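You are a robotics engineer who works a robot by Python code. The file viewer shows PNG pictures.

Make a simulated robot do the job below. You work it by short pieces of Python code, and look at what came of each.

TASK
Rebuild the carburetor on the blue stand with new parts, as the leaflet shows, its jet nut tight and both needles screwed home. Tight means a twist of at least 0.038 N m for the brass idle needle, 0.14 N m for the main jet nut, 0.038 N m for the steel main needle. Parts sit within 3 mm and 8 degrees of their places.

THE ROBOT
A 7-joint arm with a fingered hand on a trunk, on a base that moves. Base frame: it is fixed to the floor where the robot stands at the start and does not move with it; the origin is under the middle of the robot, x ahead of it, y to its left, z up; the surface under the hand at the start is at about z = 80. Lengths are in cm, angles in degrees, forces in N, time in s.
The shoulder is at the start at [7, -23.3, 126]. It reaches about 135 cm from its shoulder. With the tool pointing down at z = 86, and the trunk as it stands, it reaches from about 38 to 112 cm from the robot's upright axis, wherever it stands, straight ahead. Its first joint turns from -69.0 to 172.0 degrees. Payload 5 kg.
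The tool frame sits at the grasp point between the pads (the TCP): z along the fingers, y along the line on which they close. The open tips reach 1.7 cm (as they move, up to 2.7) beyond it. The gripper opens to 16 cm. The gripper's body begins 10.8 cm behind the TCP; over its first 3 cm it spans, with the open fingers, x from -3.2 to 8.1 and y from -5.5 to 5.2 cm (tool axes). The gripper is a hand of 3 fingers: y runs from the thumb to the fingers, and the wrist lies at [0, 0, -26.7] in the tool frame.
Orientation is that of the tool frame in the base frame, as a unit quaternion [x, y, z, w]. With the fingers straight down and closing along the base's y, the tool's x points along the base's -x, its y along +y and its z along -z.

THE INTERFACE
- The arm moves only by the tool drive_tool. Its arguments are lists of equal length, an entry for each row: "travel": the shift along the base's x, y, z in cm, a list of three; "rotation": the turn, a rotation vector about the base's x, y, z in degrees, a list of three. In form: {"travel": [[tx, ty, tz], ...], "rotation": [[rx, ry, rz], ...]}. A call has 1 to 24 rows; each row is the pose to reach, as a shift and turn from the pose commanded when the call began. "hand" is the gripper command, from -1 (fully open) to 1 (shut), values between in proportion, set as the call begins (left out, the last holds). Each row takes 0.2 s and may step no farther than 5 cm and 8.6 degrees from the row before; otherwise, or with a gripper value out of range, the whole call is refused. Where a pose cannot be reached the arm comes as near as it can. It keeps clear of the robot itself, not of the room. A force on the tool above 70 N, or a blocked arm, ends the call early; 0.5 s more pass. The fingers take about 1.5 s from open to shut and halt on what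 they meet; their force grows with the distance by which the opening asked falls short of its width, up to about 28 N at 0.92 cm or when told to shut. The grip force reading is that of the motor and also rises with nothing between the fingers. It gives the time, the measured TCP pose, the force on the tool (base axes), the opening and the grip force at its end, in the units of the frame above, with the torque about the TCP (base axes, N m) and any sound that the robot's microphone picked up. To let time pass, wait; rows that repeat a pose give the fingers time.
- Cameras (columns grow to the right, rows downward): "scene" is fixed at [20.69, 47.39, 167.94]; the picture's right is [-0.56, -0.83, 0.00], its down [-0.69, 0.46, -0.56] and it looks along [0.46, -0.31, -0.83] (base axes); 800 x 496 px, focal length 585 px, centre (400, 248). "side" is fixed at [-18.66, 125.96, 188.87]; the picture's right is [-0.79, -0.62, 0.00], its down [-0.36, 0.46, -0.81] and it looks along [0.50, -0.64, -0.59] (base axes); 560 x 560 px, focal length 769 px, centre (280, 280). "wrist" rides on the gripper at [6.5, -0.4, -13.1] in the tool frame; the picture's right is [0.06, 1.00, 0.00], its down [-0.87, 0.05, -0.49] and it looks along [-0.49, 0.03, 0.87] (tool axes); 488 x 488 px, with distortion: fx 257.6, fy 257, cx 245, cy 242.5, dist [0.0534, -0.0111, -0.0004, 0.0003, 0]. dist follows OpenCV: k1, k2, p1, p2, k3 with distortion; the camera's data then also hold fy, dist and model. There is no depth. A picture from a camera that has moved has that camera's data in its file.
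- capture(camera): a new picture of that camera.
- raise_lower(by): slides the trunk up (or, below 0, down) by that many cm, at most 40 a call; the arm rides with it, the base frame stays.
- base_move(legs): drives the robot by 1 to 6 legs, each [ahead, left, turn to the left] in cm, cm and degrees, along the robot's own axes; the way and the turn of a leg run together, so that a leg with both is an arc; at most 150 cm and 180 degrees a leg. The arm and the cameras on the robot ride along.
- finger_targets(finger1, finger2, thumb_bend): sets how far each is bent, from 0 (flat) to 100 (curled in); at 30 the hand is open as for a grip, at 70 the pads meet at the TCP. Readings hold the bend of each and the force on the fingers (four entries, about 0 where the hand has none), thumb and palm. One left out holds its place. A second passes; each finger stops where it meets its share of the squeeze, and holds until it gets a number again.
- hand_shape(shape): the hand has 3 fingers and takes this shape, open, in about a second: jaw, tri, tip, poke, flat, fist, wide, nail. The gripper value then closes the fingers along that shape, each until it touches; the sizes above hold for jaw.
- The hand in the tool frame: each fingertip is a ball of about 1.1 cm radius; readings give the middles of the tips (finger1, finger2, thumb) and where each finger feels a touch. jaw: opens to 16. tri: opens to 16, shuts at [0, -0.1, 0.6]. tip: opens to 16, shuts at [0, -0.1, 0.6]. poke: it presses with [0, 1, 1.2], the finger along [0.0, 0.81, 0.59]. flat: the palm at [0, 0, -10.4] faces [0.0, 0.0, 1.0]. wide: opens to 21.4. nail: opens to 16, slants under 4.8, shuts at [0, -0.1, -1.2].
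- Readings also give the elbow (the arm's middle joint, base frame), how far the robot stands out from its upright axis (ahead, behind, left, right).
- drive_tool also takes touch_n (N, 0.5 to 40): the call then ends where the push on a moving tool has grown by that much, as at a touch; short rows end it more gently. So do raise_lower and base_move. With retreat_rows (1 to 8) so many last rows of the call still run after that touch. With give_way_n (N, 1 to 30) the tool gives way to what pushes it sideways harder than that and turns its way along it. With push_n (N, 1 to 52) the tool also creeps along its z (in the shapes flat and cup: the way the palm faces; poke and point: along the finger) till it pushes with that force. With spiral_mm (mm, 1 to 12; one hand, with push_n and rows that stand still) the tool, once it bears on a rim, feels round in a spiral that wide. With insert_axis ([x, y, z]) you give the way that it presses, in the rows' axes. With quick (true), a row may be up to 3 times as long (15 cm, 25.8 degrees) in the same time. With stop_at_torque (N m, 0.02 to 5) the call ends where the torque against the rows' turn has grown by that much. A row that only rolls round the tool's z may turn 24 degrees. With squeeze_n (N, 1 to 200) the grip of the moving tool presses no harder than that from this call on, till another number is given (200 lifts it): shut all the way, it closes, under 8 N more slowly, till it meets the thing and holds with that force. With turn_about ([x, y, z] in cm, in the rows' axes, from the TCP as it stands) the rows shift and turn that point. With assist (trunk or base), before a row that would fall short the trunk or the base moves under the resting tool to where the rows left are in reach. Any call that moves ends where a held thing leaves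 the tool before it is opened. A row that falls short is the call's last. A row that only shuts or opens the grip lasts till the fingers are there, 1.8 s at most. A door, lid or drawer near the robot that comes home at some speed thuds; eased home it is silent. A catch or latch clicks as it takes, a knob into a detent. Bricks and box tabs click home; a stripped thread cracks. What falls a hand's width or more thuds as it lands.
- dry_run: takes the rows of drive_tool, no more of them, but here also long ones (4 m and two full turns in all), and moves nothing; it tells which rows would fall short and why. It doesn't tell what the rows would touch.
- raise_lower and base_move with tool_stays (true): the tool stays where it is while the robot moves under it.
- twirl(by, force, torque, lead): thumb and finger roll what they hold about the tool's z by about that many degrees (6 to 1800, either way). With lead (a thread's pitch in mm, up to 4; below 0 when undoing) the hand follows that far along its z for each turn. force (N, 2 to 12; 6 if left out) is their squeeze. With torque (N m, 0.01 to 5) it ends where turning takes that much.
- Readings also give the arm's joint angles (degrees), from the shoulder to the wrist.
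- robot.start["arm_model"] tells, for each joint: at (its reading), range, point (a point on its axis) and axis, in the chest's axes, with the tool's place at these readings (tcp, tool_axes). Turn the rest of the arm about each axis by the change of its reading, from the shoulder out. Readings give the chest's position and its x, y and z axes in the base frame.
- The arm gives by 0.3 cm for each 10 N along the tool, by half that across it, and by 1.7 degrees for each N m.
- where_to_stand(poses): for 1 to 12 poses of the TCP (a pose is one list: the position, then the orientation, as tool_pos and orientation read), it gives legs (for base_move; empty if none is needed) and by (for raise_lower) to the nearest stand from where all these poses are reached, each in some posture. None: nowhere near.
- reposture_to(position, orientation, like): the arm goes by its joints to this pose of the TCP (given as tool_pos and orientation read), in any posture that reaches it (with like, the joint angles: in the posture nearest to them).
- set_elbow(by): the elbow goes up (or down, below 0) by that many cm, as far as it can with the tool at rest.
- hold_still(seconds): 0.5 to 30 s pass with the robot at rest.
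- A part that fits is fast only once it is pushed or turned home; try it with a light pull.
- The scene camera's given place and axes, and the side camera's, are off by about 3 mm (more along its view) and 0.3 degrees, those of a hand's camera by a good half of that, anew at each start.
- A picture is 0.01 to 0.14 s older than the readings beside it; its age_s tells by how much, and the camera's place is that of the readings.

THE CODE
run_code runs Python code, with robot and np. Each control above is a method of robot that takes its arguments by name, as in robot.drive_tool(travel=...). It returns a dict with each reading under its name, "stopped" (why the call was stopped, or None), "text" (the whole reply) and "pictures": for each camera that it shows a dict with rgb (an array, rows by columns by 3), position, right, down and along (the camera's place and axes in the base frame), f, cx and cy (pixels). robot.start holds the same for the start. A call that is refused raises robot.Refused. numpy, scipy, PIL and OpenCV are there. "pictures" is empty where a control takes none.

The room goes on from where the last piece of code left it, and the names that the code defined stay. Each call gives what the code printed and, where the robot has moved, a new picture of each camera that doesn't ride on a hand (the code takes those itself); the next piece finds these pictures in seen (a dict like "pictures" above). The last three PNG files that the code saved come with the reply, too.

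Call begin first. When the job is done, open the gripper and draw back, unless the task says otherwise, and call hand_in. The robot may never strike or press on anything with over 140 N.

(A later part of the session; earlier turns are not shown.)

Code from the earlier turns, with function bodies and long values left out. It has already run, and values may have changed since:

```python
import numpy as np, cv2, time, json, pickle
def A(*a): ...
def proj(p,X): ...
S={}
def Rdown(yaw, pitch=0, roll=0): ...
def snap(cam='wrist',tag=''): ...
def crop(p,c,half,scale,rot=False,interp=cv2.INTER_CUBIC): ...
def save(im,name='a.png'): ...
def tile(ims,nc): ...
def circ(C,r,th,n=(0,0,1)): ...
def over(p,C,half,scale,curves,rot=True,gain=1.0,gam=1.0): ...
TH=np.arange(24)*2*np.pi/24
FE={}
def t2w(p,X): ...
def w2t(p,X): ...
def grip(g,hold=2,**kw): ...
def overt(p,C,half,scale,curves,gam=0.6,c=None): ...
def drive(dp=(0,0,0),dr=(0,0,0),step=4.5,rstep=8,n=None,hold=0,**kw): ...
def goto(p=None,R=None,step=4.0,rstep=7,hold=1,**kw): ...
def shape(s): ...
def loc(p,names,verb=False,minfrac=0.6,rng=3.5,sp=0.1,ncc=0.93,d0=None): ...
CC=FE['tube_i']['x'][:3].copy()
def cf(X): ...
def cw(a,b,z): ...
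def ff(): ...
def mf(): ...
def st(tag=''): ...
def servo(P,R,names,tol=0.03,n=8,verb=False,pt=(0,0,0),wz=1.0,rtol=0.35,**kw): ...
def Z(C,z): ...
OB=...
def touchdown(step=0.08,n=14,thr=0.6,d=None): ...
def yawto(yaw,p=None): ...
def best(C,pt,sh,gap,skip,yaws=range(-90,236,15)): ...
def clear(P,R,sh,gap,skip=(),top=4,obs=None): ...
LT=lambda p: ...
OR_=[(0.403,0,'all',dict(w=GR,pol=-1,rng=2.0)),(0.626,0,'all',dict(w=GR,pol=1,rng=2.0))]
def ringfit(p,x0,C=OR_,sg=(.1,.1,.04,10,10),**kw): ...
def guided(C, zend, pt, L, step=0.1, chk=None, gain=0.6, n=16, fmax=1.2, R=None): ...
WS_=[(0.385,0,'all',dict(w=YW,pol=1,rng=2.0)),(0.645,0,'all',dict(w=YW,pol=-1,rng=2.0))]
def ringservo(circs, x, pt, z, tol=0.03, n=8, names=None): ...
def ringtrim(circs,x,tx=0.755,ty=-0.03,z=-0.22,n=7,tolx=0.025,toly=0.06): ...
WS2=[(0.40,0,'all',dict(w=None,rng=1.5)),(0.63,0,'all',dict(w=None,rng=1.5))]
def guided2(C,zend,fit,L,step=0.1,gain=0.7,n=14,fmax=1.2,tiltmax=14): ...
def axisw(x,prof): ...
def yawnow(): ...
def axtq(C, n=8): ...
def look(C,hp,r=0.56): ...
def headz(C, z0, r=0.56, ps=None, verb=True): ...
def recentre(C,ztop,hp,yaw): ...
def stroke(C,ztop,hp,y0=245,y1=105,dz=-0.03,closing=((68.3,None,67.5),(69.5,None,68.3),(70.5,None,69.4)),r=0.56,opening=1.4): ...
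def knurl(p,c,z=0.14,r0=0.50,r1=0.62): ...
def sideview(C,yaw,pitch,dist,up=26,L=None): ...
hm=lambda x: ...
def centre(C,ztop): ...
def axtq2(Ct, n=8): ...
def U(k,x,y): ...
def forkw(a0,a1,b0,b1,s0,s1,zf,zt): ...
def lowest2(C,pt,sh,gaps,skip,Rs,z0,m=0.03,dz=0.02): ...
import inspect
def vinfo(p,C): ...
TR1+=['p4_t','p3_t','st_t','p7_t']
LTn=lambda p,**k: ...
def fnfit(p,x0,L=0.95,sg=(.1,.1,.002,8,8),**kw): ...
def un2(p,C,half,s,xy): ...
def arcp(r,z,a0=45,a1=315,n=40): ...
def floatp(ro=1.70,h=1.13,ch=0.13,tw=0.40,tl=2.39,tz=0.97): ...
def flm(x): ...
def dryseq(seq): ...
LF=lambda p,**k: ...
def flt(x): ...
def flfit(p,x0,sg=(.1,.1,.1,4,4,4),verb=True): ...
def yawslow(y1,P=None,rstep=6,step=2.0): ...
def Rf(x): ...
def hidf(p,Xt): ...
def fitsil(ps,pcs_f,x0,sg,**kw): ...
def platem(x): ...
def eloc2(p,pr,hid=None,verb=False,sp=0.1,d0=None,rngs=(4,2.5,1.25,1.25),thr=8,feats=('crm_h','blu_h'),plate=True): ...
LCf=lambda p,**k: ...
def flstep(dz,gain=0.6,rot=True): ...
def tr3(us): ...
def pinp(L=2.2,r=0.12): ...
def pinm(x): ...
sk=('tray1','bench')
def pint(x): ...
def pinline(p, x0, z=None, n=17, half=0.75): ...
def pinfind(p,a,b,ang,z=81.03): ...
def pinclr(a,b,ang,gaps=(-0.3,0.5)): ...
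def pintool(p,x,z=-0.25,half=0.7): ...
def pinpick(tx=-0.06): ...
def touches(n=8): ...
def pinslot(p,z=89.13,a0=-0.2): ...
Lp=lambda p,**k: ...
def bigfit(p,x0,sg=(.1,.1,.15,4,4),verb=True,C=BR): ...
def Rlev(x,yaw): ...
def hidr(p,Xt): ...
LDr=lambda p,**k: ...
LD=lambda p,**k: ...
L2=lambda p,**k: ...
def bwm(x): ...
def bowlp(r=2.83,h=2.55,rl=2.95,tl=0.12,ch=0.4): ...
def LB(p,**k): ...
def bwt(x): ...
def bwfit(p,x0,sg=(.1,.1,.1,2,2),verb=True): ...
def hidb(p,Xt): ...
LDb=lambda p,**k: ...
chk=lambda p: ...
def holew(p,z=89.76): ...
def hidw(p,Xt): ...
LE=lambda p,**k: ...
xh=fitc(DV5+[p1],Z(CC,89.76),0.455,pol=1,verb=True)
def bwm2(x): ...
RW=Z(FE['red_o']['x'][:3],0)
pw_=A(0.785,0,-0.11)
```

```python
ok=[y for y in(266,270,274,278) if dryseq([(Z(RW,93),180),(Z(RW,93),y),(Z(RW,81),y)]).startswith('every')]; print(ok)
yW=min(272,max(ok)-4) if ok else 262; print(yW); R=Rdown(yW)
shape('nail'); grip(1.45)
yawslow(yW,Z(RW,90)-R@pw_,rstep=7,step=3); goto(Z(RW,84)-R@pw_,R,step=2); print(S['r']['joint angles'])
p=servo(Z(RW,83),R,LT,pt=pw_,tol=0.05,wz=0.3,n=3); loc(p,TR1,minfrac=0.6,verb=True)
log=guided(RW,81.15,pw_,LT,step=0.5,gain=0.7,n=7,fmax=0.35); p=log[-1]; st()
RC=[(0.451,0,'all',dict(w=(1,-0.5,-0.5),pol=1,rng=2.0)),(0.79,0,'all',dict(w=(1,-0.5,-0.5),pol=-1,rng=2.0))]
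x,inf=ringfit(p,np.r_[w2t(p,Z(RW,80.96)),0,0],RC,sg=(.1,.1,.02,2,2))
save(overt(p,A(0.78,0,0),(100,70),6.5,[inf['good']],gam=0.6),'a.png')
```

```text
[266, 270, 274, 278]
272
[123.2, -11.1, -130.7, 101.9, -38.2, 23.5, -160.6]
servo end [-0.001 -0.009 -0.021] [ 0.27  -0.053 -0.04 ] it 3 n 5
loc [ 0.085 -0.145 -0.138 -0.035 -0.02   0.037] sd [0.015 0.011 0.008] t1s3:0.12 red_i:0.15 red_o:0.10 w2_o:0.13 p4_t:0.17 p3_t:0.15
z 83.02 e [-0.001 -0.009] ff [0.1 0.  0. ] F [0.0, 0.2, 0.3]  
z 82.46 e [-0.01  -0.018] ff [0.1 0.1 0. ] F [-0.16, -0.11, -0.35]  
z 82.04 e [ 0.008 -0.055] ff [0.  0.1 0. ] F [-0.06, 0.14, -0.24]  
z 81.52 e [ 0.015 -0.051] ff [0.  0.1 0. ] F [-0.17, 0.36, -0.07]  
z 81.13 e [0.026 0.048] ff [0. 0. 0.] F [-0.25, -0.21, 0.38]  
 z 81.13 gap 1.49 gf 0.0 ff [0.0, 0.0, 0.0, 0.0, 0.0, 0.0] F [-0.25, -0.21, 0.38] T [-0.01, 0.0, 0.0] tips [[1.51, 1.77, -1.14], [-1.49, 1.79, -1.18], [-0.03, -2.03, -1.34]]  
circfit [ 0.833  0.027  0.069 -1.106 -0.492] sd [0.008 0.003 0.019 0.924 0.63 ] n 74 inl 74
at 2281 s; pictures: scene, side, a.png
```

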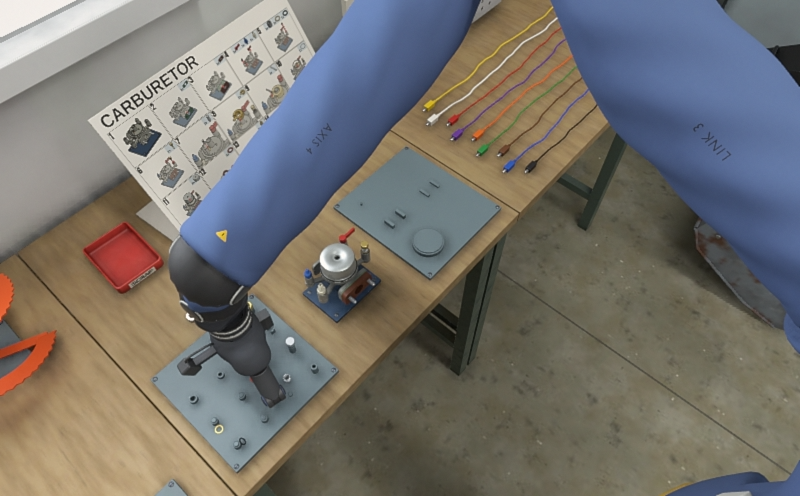

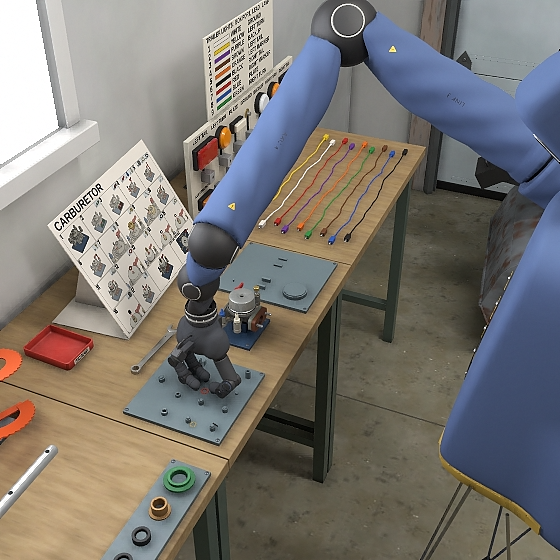

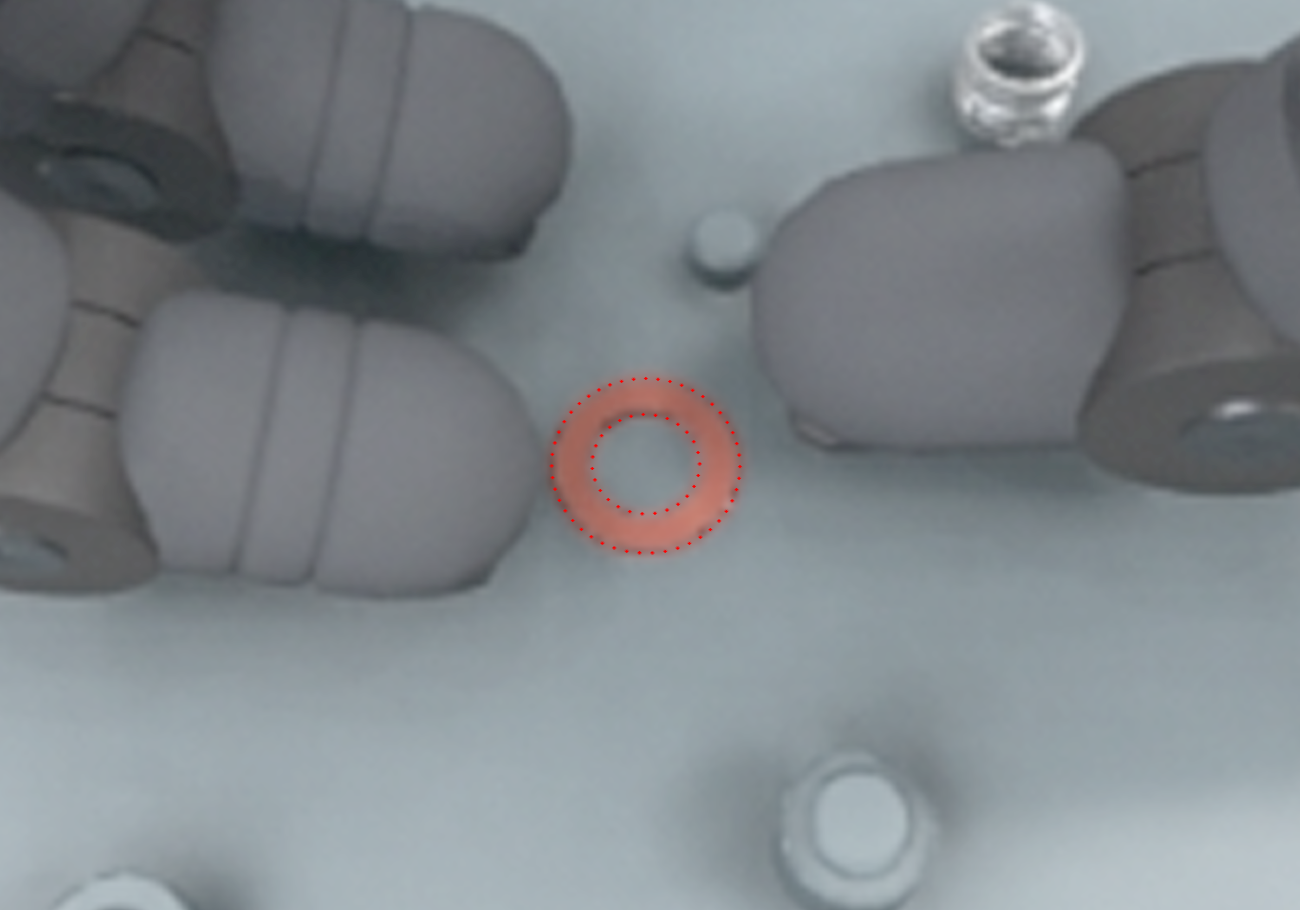

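```python
import inspect
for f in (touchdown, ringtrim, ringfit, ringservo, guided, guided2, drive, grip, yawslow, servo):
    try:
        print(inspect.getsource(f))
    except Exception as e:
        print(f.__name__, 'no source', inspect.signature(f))
st()
```

```text
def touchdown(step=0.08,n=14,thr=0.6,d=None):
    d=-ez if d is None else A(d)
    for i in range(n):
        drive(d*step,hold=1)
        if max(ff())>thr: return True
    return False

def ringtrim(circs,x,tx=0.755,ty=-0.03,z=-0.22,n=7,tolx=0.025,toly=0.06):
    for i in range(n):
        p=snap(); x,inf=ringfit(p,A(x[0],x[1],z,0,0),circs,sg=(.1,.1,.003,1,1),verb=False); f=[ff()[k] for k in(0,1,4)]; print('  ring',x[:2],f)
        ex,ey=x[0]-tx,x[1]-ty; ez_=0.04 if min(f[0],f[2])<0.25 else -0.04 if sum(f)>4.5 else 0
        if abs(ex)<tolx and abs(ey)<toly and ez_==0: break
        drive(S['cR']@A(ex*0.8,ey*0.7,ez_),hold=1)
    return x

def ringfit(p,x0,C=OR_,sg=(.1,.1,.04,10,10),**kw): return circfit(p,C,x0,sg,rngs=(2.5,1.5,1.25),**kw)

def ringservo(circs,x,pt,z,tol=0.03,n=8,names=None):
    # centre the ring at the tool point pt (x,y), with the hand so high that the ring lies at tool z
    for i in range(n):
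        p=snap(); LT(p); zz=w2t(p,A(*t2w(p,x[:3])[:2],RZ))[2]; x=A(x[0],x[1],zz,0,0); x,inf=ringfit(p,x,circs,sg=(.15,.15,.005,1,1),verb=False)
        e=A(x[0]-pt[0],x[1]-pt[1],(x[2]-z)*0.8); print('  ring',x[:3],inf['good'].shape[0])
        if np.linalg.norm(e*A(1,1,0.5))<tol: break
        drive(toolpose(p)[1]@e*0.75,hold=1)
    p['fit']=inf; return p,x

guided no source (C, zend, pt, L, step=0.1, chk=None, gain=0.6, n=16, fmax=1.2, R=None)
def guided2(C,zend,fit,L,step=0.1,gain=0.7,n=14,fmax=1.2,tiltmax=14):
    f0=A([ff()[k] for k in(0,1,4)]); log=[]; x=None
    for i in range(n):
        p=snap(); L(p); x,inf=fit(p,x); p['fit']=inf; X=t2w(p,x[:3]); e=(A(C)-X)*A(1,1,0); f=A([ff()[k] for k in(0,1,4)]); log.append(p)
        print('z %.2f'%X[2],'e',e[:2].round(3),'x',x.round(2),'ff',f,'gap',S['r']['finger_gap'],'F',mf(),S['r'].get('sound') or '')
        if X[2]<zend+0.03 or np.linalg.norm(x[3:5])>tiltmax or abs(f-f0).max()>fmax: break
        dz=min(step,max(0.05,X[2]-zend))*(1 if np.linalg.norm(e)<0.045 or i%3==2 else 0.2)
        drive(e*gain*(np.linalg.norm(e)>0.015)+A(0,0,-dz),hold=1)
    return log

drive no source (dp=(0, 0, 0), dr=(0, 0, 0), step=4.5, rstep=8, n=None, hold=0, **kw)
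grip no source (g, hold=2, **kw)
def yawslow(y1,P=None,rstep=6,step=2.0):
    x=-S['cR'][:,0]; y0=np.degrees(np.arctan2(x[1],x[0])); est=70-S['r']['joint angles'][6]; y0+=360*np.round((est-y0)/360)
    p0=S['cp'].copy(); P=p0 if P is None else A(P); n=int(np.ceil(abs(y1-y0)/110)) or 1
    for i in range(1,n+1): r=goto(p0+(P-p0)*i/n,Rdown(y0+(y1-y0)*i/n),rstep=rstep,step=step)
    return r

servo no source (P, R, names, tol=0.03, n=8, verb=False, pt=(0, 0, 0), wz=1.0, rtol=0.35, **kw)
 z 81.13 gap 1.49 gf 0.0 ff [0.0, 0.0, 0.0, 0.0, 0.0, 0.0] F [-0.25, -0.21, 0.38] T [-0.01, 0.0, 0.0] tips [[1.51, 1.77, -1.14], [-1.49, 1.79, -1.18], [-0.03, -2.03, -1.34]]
at 2281 s; pictures: none, as the robot has not moved
```

```python
print(touchdown(0.06,9,0.25)); st()
x=ringtrim(RC,x,tx=0.775,ty=0.0)
p=snap(); x,inf=ringfit(p,A(x[0],x[1],-0.2,0,0),RC,sg=(.1,.1,.03,1,1),verb=False); print(x); st()
print(RC)
```

```text
True
 z 80.75 gap 1.5 gf 0.1 ff [0.0, 0.1, 0.0, 0.0, 0.6, 0.0] F [0.0, 0.3, 0.8] T [-0.02, -0.01, -0.02] tips [[1.51, 1.77, -1.14], [-1.49, 1.79, -1.18], [-0.03, -2.03, -1.34]]  {'touch': [None, None, [0.05, -1.95, -0.12]]}
  ring [0.84  0.072] [0.0, 0.1, 0.6]
  ring [ 0.795 -0.064] [0.1, 0.4, 1.2]
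  ring [ 0.755 -0.033] [0.5, 1.2, 0.9]
[ 0.744 -0.032 -0.194 -0.555 -0.528]
 z 80.74 gap 1.48 gf 0.2 ff [0.5, 1.2, 0.0, 0.1, 0.9, 0.1] F [0.9, -0.7, 2.1] T [0.02, -0.04, 0.01] tips [[1.51, 1.77, -1.14], [-1.49, 1.79, -1.18], [0.0, -1.9, -1.31]]  {'touch': [[1.52, 1.77, -0.22], [-1.52, 1.84, -0.02], [-0.06, -1.9, -0.21]]}
[(0.451, 0, 'all', {'w': (1, -0.5, -0.5), 'pol': 1, 'rng': 2.0}), (0.79, 0, 'all', {'w': (1, -0.5, -0.5), 'pol': -1, 'rng': 2.0})]
at 2285 s; pictures: scene, side
```

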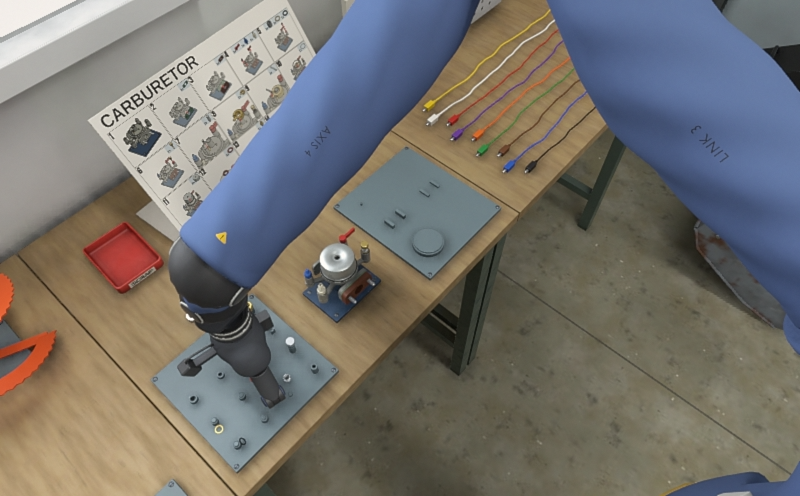

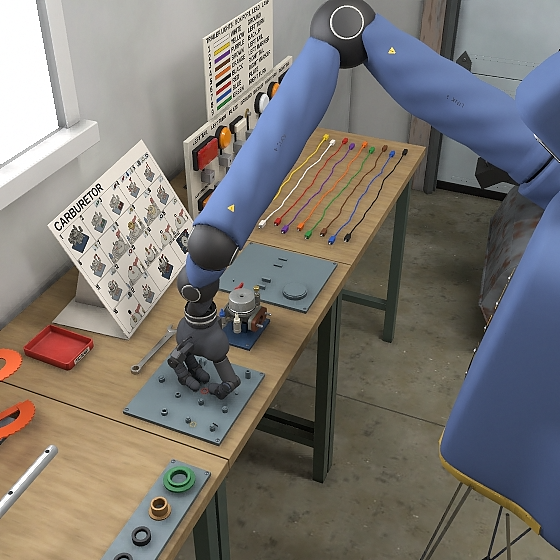

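```python
drive(S['cR']@A(-0.035,0,-0.02),hold=1); p=snap(); x,inf=ringfit(p,A(x[0],x[1],-0.2,0,0),RC,sg=(.1,.1,.003,1,1),verb=False); print(x); st()
drive(hold=3,push_n=3); st()
drive(hand=1,hold=4,squeeze_n=5,push_n=3); st()
p1=snap(); x,inf=ringfit(p1,A(x[0],0,-0.2,0,0),RC,verb=False); print(x)
drive(A(0,0,0.8),step=0.4,hold=1); st()
p2=snap(); x,inf=ringfit(p2,A(x[0],x[1],-0.2,0,0),RC,verb=False); print(x,inf['good'].shape)
ims=[]
for q in (p,p1,p2):
    c=proj(q,t2w(q,A(0.78,0,-0.2)))
    ims.append(crop(q,np.ravel(c),45,6))
save(tile(ims,3))
```

```text
[ 0.802 -0.007 -0.2   -0.495 -0.784]
 z 80.83 gap 1.47 gf 0.0 ff [1.2, 0.0, 0.1, 0.0, 1.0, 0.0] F [1.4, 1.1, 1.8] T [0.01, -0.03, 0.04] tips [[1.51, 1.77, -1.14], [-1.49, 1.79, -1.18], [-0.03, -1.95, -1.31]]  {'touch': [[1.49, 1.77, -0.1], None, [-0.03, -2.02, -0.01]]}
 z 80.82 gap 1.49 gf 0.1 ff [1.5, 0.3, 0.1, 0.1, 0.0, 0.0] F [0.55, -0.18, 2.92] T [0.04, -0.03, -0.01] tips [[1.51, 1.77, -1.14], [-1.49, 1.79, -1.18], [-0.02, -1.88, -1.4]]  {'touch': [[1.54, 1.73, -0.1], None, None]}
 z 80.85 gap 0.46 gf 5.2 ff [6.1, 0.0, 0.1, 0.1, 3.8, 0.0] F [0.66, -0.03, 3.05] T [0.1, -0.04, 0.0] tips [[1.52, 1.34, -1.15], [-1.52, 0.89, -1.42], [0.0, -1.62, -1.28]]  {'touch': [[1.01, 1.04, -0.04], None, [0.71, -0.78, -0.14]]}
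[ 0.792 -0.013 -0.185 -0.507 -1.783]
 z 81.39 gap 0.39 gf 4.9 ff [3.3, 0.0, 0.0, 0.0, 3.3, 0.1] F [0.2, 1.0, 0.2] T [0.02, -0.02, -0.03] tips [[1.52, 1.34, -1.15], [-1.51, 0.75, -1.3], [-0.06, -1.56, -1.36]]  {'touch': [[0.91, 0.66, -0.09], None, [0.74, -0.69, -0.16]]}
[ 0.815  0.033 -0.21   1.822 -1.711] (55, 3)
at 2289 s; pictures: scene, side, a.png
```

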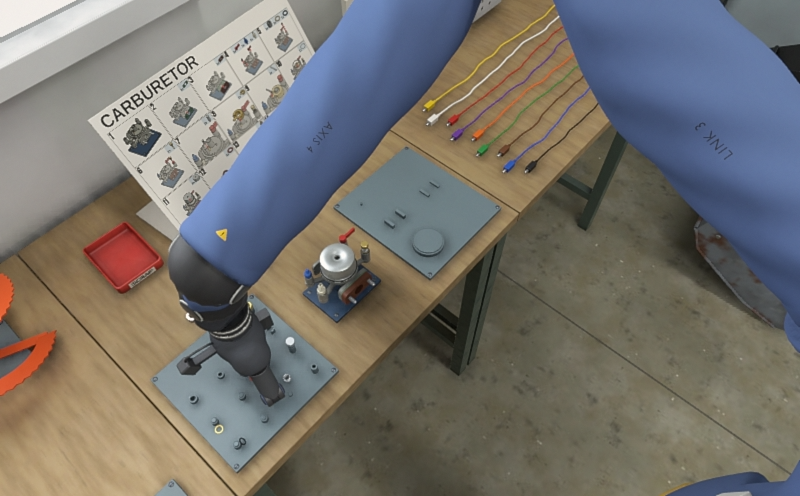

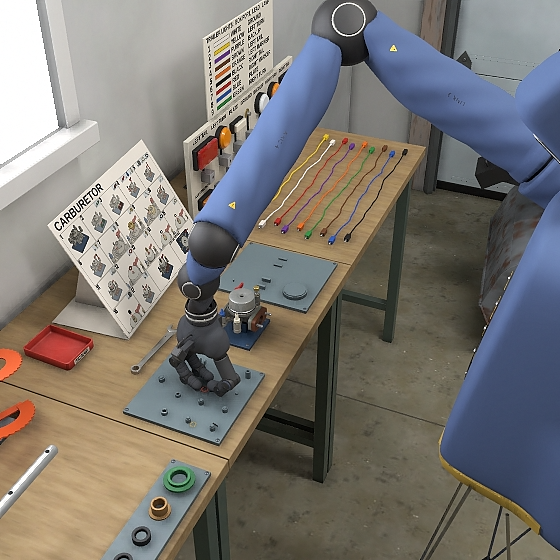

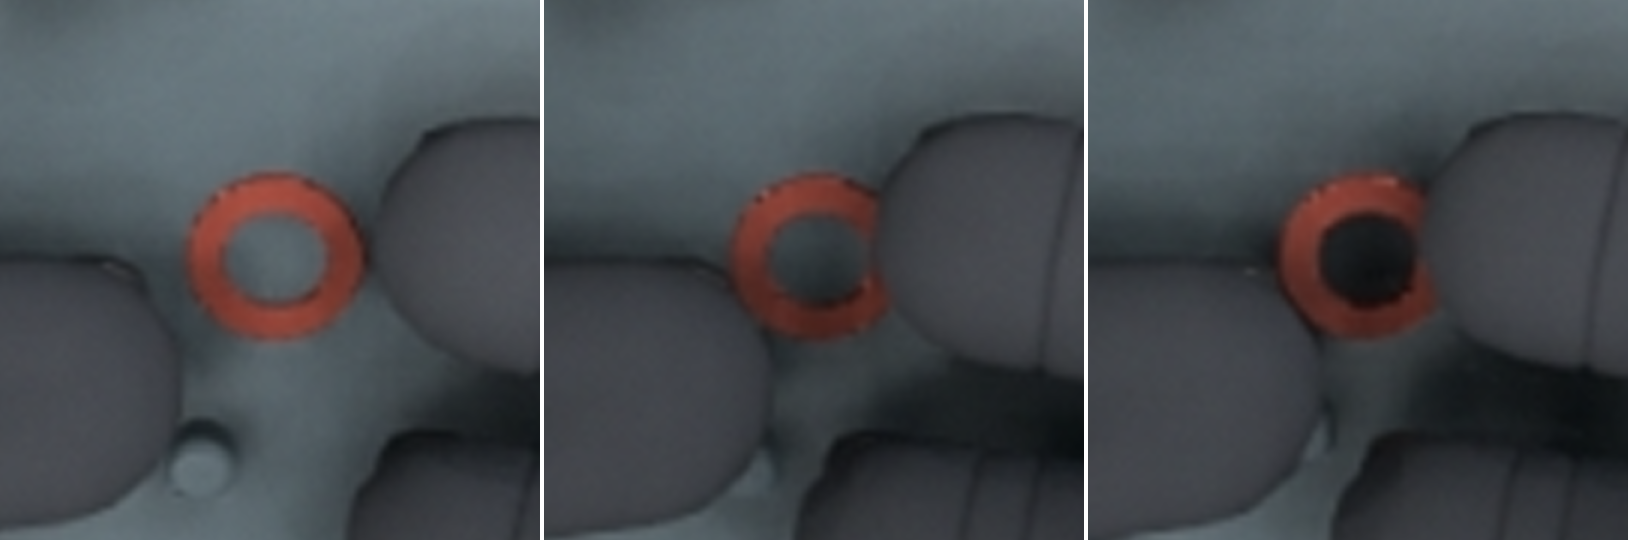

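```python
for k in ('red_i','red_o'):
    if k in TR1: TR1.remove(k)
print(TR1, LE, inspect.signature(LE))
P=S['cp'].copy(); goto(A(P[0],P[1],93.0),step=2.0); st()
p=snap(); x,inf=ringfit(p,x,RC,verb=False); print(x)
print(dryseq([(Z(CC,93),y) for y in (250,200,150)]))
```

```text
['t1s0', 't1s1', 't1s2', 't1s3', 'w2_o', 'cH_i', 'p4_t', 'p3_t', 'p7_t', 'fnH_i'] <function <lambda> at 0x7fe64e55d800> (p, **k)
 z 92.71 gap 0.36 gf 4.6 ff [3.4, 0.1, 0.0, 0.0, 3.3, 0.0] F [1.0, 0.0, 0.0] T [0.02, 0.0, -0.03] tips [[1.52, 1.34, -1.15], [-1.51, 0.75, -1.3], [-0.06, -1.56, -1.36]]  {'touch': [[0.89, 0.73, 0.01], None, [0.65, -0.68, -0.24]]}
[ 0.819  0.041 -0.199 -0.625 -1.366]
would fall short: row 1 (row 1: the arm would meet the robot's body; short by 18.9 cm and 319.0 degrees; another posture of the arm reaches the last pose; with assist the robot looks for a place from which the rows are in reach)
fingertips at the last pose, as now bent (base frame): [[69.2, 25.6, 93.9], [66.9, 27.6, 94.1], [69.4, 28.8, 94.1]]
at 2291 s; pictures: scene, side
```

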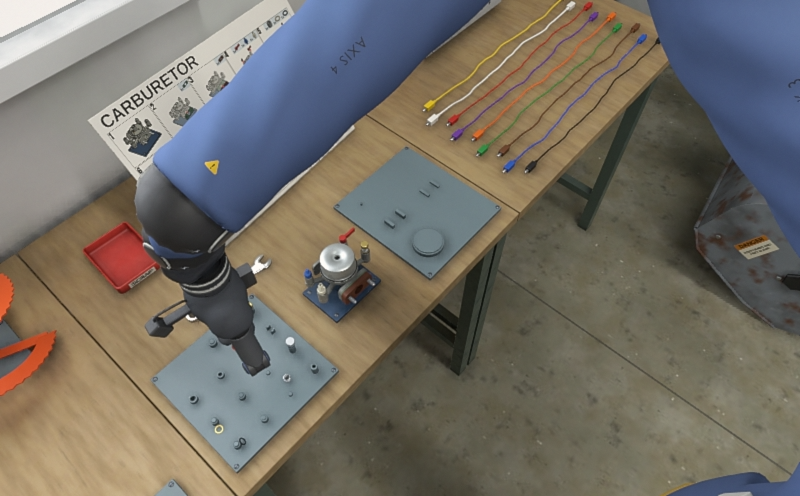

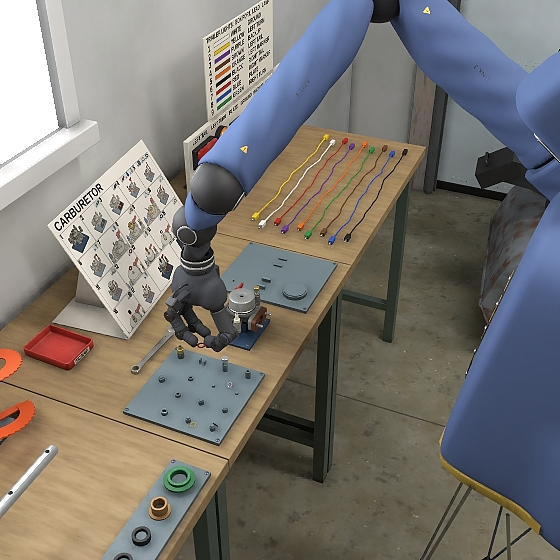

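```python
print(S['r']['joint angles'], yawnow())
d=Z(CC,93)-S['cp']
print(robot.dry_run(travel=[[0,0,0],list(d)],rotation=[[0,0,-72],[0,0,-72]])['text'])
```

```text
[129.7, -8.5, -126.8, 102.8, -40.6, 29.7, -161.0] -87.89299885840494
every row is in reach
fingertips at the last pose, as now bent (base frame): [[70.5, 26.7, 93.9], [67.5, 26.3, 94.1], [68.1, 28.9, 94.1]]
at 2291 s; pictures: scene, side
```

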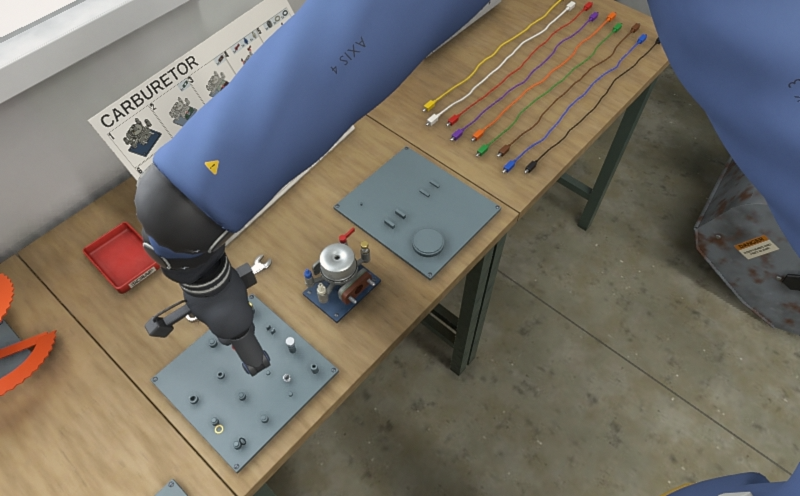

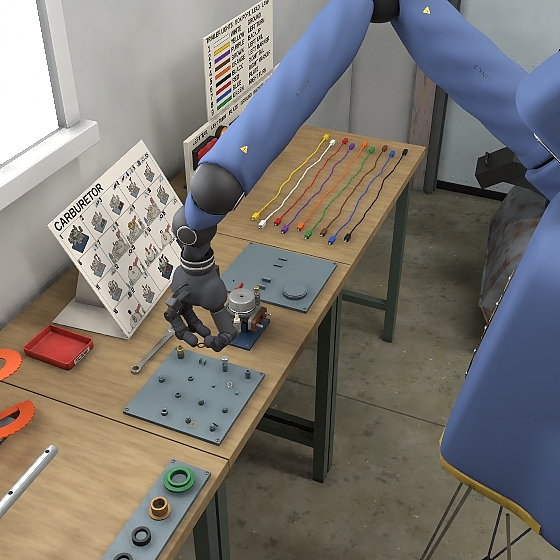

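```python
R=Rdown(195); P=Z(CC,92.6)-R@A(0.82,0.04,0)
yawslow(195,P); st()
p=snap(); x,inf=ringfit(p,x,RC,verb=False); print(x)
print(LE(p)); print(t2w(p,x[:3]), CC)
save(over(p,Z(CC,89.82),110,5,[circ(Z(CC,89.82),0.46),circ(Z(CC,89.82),0.85)]))
```

```text
z 92.28 gap 0.35 gf 4.9 ff [4.0, 0.0, 0.1, 0.1, 4.0, 0.0] F [0.0, 0.2, 0.0] T [0.02, 0.01, 0.01] tips [[1.52, 1.34, -1.15], [-1.51, 0.75, -1.3], [-0.06, -1.56, -1.36]]  {'touch': [[0.87, 0.71, -0.18], None, [0.69, -0.77, -0.08]]}
[ 0.828  0.005 -0.202 -5.412 -1.509]
13
[68.57  27.581 92.67 ] [68.709 27.482  0.   ]
Traceback (most recent call last):
  File "code279", line 6, in <module>
    save(over(p,Z(CC,89.82),110,5,[circ(Z(CC,89.82),0.46),circ(Z(CC,89.82),0.85)]))
                                   ~~~~^^^^^^^^^^^^^^^^^^
TypeError: circ() missing 1 required positional argument: 'th'
at 2294 s; pictures: scene, side
```

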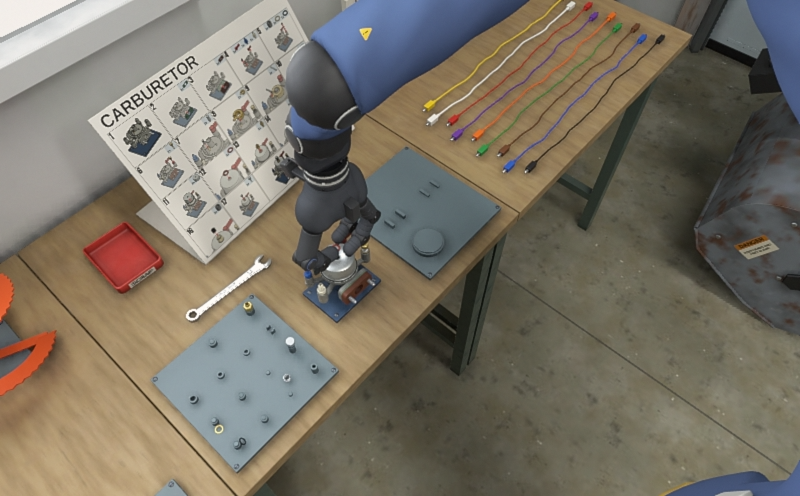

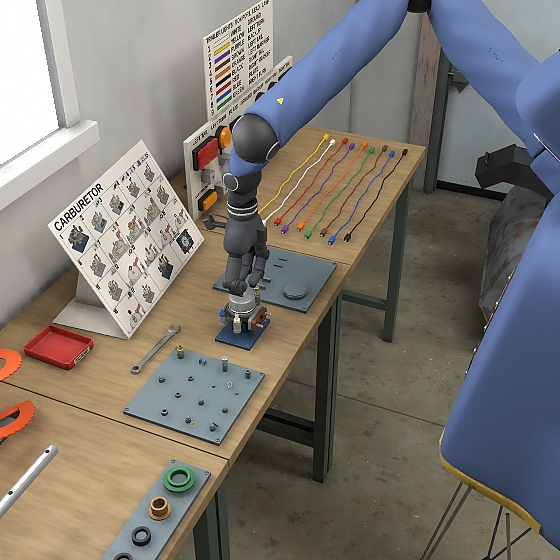

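```python
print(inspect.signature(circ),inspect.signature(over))
save(over(p,Z(CC,89.82),110,5,[circ(Z(CC,89.82),0.46,TH),circ(Z(CC,89.82),0.85,TH),circ(Z(CC,87),2.82,TH)]))
```

```text
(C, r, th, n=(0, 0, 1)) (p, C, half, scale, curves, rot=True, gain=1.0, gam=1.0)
at 2294 s; pictures: a.png
```

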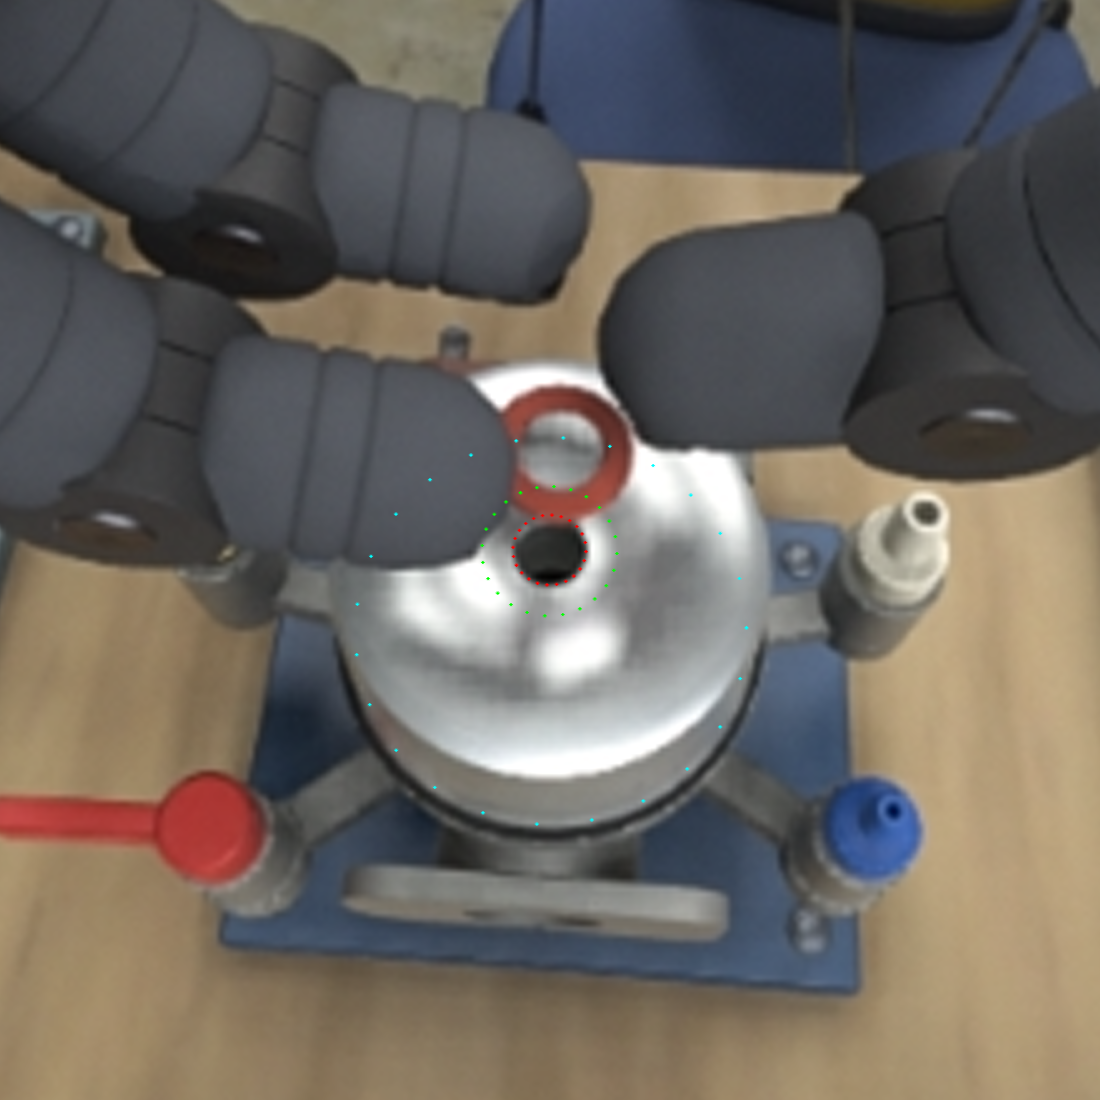

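```python
X=t2w(p,x[:3]); e=Z(CC,90.55)-X; drive(e,step=0.8,hold=1)
xr=x.copy()
def fitR(p,x_):
    global xr
    xr,inf=ringfit(p,xr,RC,verb=False); return xr,inf
log=guided2(CC,89.95,fitR,LE,step=0.12,n=14,fmax=0.9,tiltmax=16)
p=log[-1]; st()
save(over(p,Z(CC,89.82),60,8,[circ(Z(CC,89.82),0.46,TH),circ(Z(CC,89.82),0.85,TH)]))
```

```text
z 90.44 e [-0.006  0.025] x [ 0.82 -0.01 -0.21 -2.77  0.56] ff [4.  0.  3.9] gap 0.35 F [0.9, 0.0, -0.3] 
z 90.31 e [0.032 0.08 ] x [ 0.84  0.08 -0.19  2.44 -0.47] ff [3.5 0.  3.5] gap 0.29 F [0.2, 0.6, 1.4] 
z 90.28 e [-0.037  0.054] x [ 0.83  0.1  -0.17  3.54 -0.61] ff [4.  0.  3.9] gap 0.28 F [0.1, -0.4, -0.7] 
z 90.13 e [0.047 0.033] x [ 0.82  0.09 -0.14  3.07 -0.57] ff [4.2 0.  4.3] gap 0.28 F [0.2, -0.2, -0.1] 
z 90.09 e [-0.031 -0.016] x [ 0.81  0.09 -0.12  4.28 -1.  ] ff [4.4 0.  4.3] gap 0.28 F [0.4, -0.1, 0.5] 
z 90.01 e [ 0.05  -0.046] x [ 0.8   0.08 -0.1   2.43 -0.34] ff [6.9 0.1 5.1] gap 0.29 F [0.8, 0.7, 1.5] 
 z 90.0 gap 0.29 gf 5.0 ff [6.9, 0.1, 0.1, 0.1, 5.1, 0.0] F [0.8, 0.7, 1.5] T [-0.04, -0.03, 0.03] tips [[1.51, 1.6, -1.02], [-1.51, 0.75, -1.3], [-0.06, -1.56, -1.36]]  {'touch': [[1.09, 0.93, -0.06], None, [0.74, -0.69, -0.12]]}
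at 2298 s; pictures: scene, side, a.png
```

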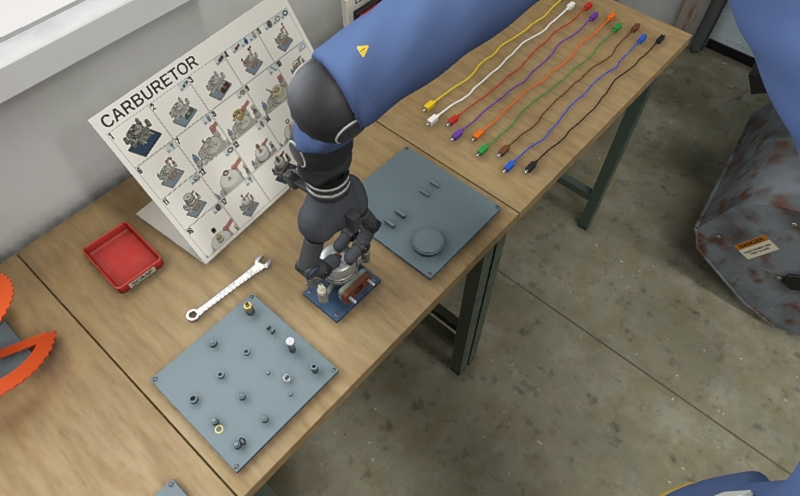

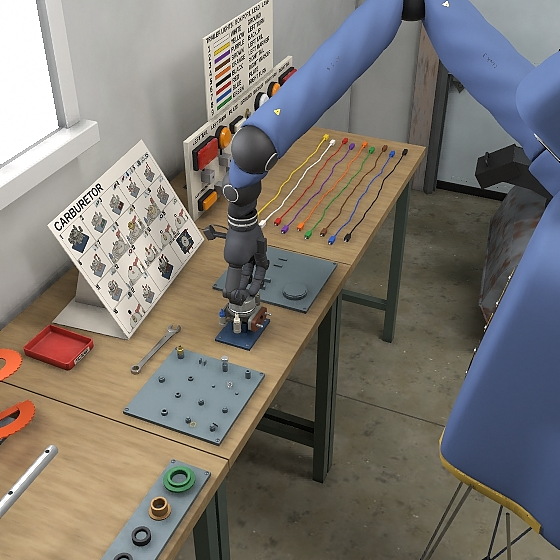

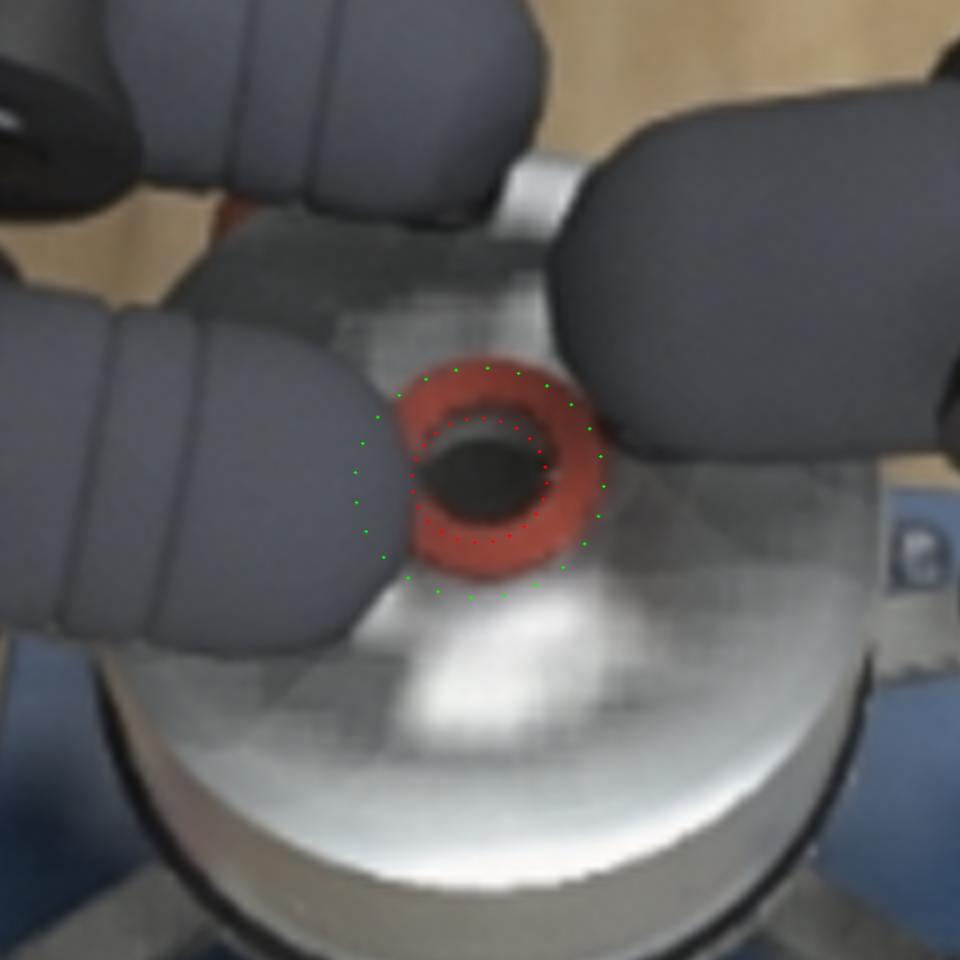

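```python
drive(A(0.03,-0.03,0.04),hold=1)
for i in range(4):
    p=snap(); LE(p); xr,inf=ringfit(p,xr,RC,verb=False); X=t2w(p,xr[:3]); e=(A(CC)-X)*A(1,1,0); print(X[2].round(2),e[:2],xr.round(2),ff(),mf())
    if np.linalg.norm(e)<0.035 or i==3: break
    drive(e*0.55,hold=1)
save(over(p,Z(CC,89.82),60,8,[circ(Z(CC,89.82),0.46,TH),circ(Z(CC,X[2]),0.79,TH)]))
```

```text
90.0 [ 0.056 -0.044] [ 0.79  0.08 -0.09  2.39 -0.9 ] [7.0, 0.0, 0.0, 0.0, 5.1, 0.1] [0.3, -0.5, 2.5]
89.99 [ 0.056 -0.019] [ 0.79  0.08 -0.08  2.08 -0.89] [6.1, 0.1, 0.0, 0.1, 5.1, 0.0] [0.9, -0.1, 0.4]
89.98 [-0.021 -0.023] [ 0.78  0.06 -0.08  1.12 -0.6 ] [6.7, 0.0, 0.0, 0.0, 5.2, 0.1] [-0.2, 0.7, 2.0]
at 2300 s; pictures: scene, side, a.png
```

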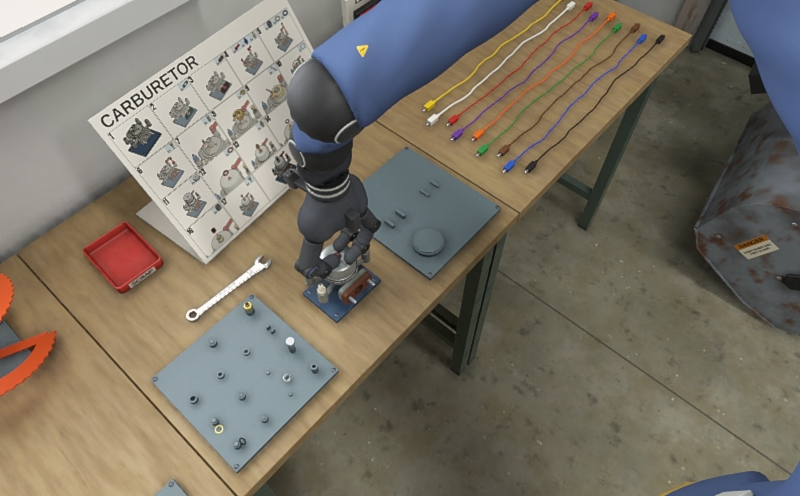

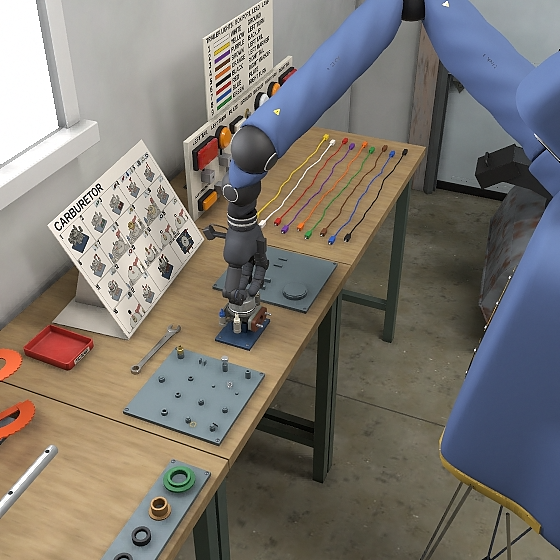

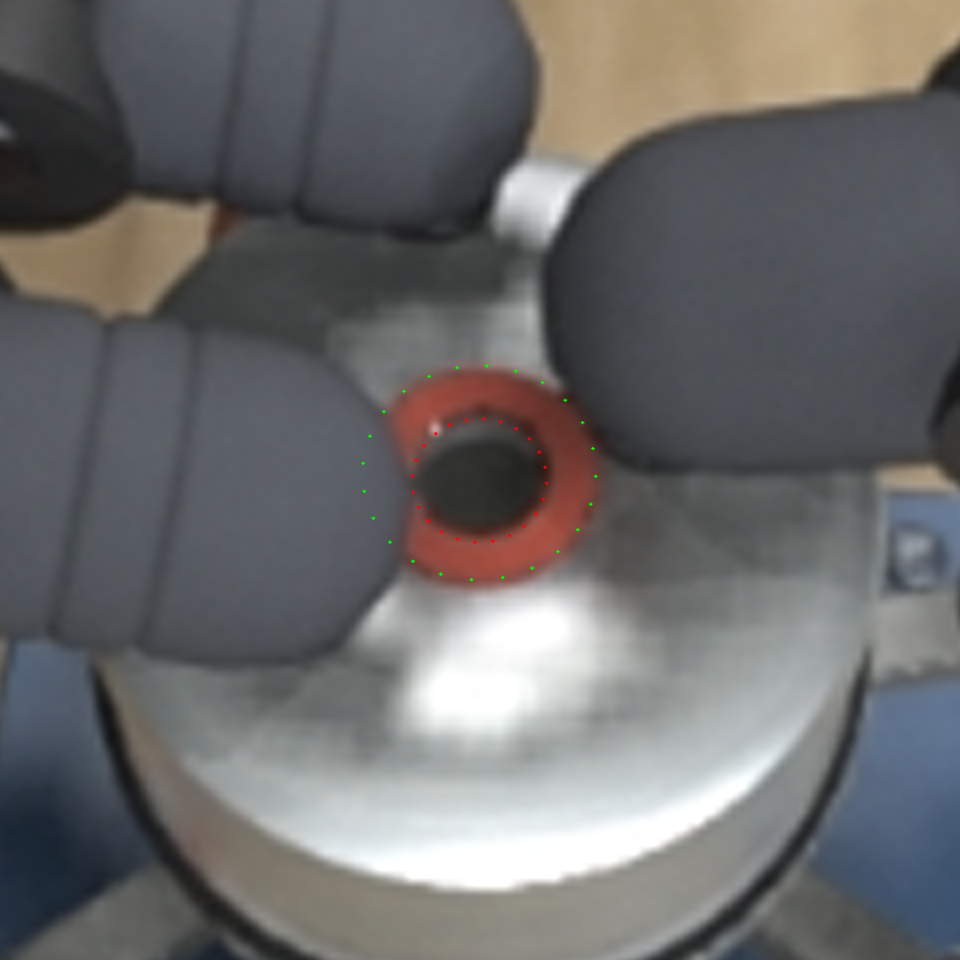

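```python
grip(1.45); st(); p1=snap(); LE(p1)
drive(A(0,0,2.2),step=0.6,hold=1); st()
p=snap(); LE(p); xr=A(*w2t(p,Z(CC,89.92)),0,0); xr,inf=ringfit(p,xr,RC,sg=(.1,.1,.02,5,5),verb=False); X=t2w(p,xr[:3]); print(cf(X),xr)
save(tile([over(q,Z(CC,89.82),50,7,[circ(Z(CC,89.82),0.46,TH),circ(Z(CC,89.92),0.79,TH)]) for q in (p1,p)],2))
```

```text
z 89.95 gap 1.41 gf 0.0 ff [0.0, 0.0, 0.1, 0.0, 0.0, 0.1] F [-0.13, 0.03, 0.39] T [0.01, -0.01, -0.02] tips [[1.49, 1.81, -1.1], [-1.44, 1.75, -1.12], [0.0, -1.99, -1.31]]  
 z 92.01 gap 1.46 gf 0.1 ff [0.1, 0.1, 0.0, 0.0, 0.0, 0.1] F [0.2, 0.0, 0.6] T [-0.02, -0.04, -0.02] tips [[1.54, 1.85, -1.14], [-1.44, 1.75, -1.12], [0.0, -1.99, -1.31]]  
[ 0.062  0.02  89.916] [0.824 0.019 2.125 0.544 1.607]
at 2302 s; pictures: scene, side, a.png
```

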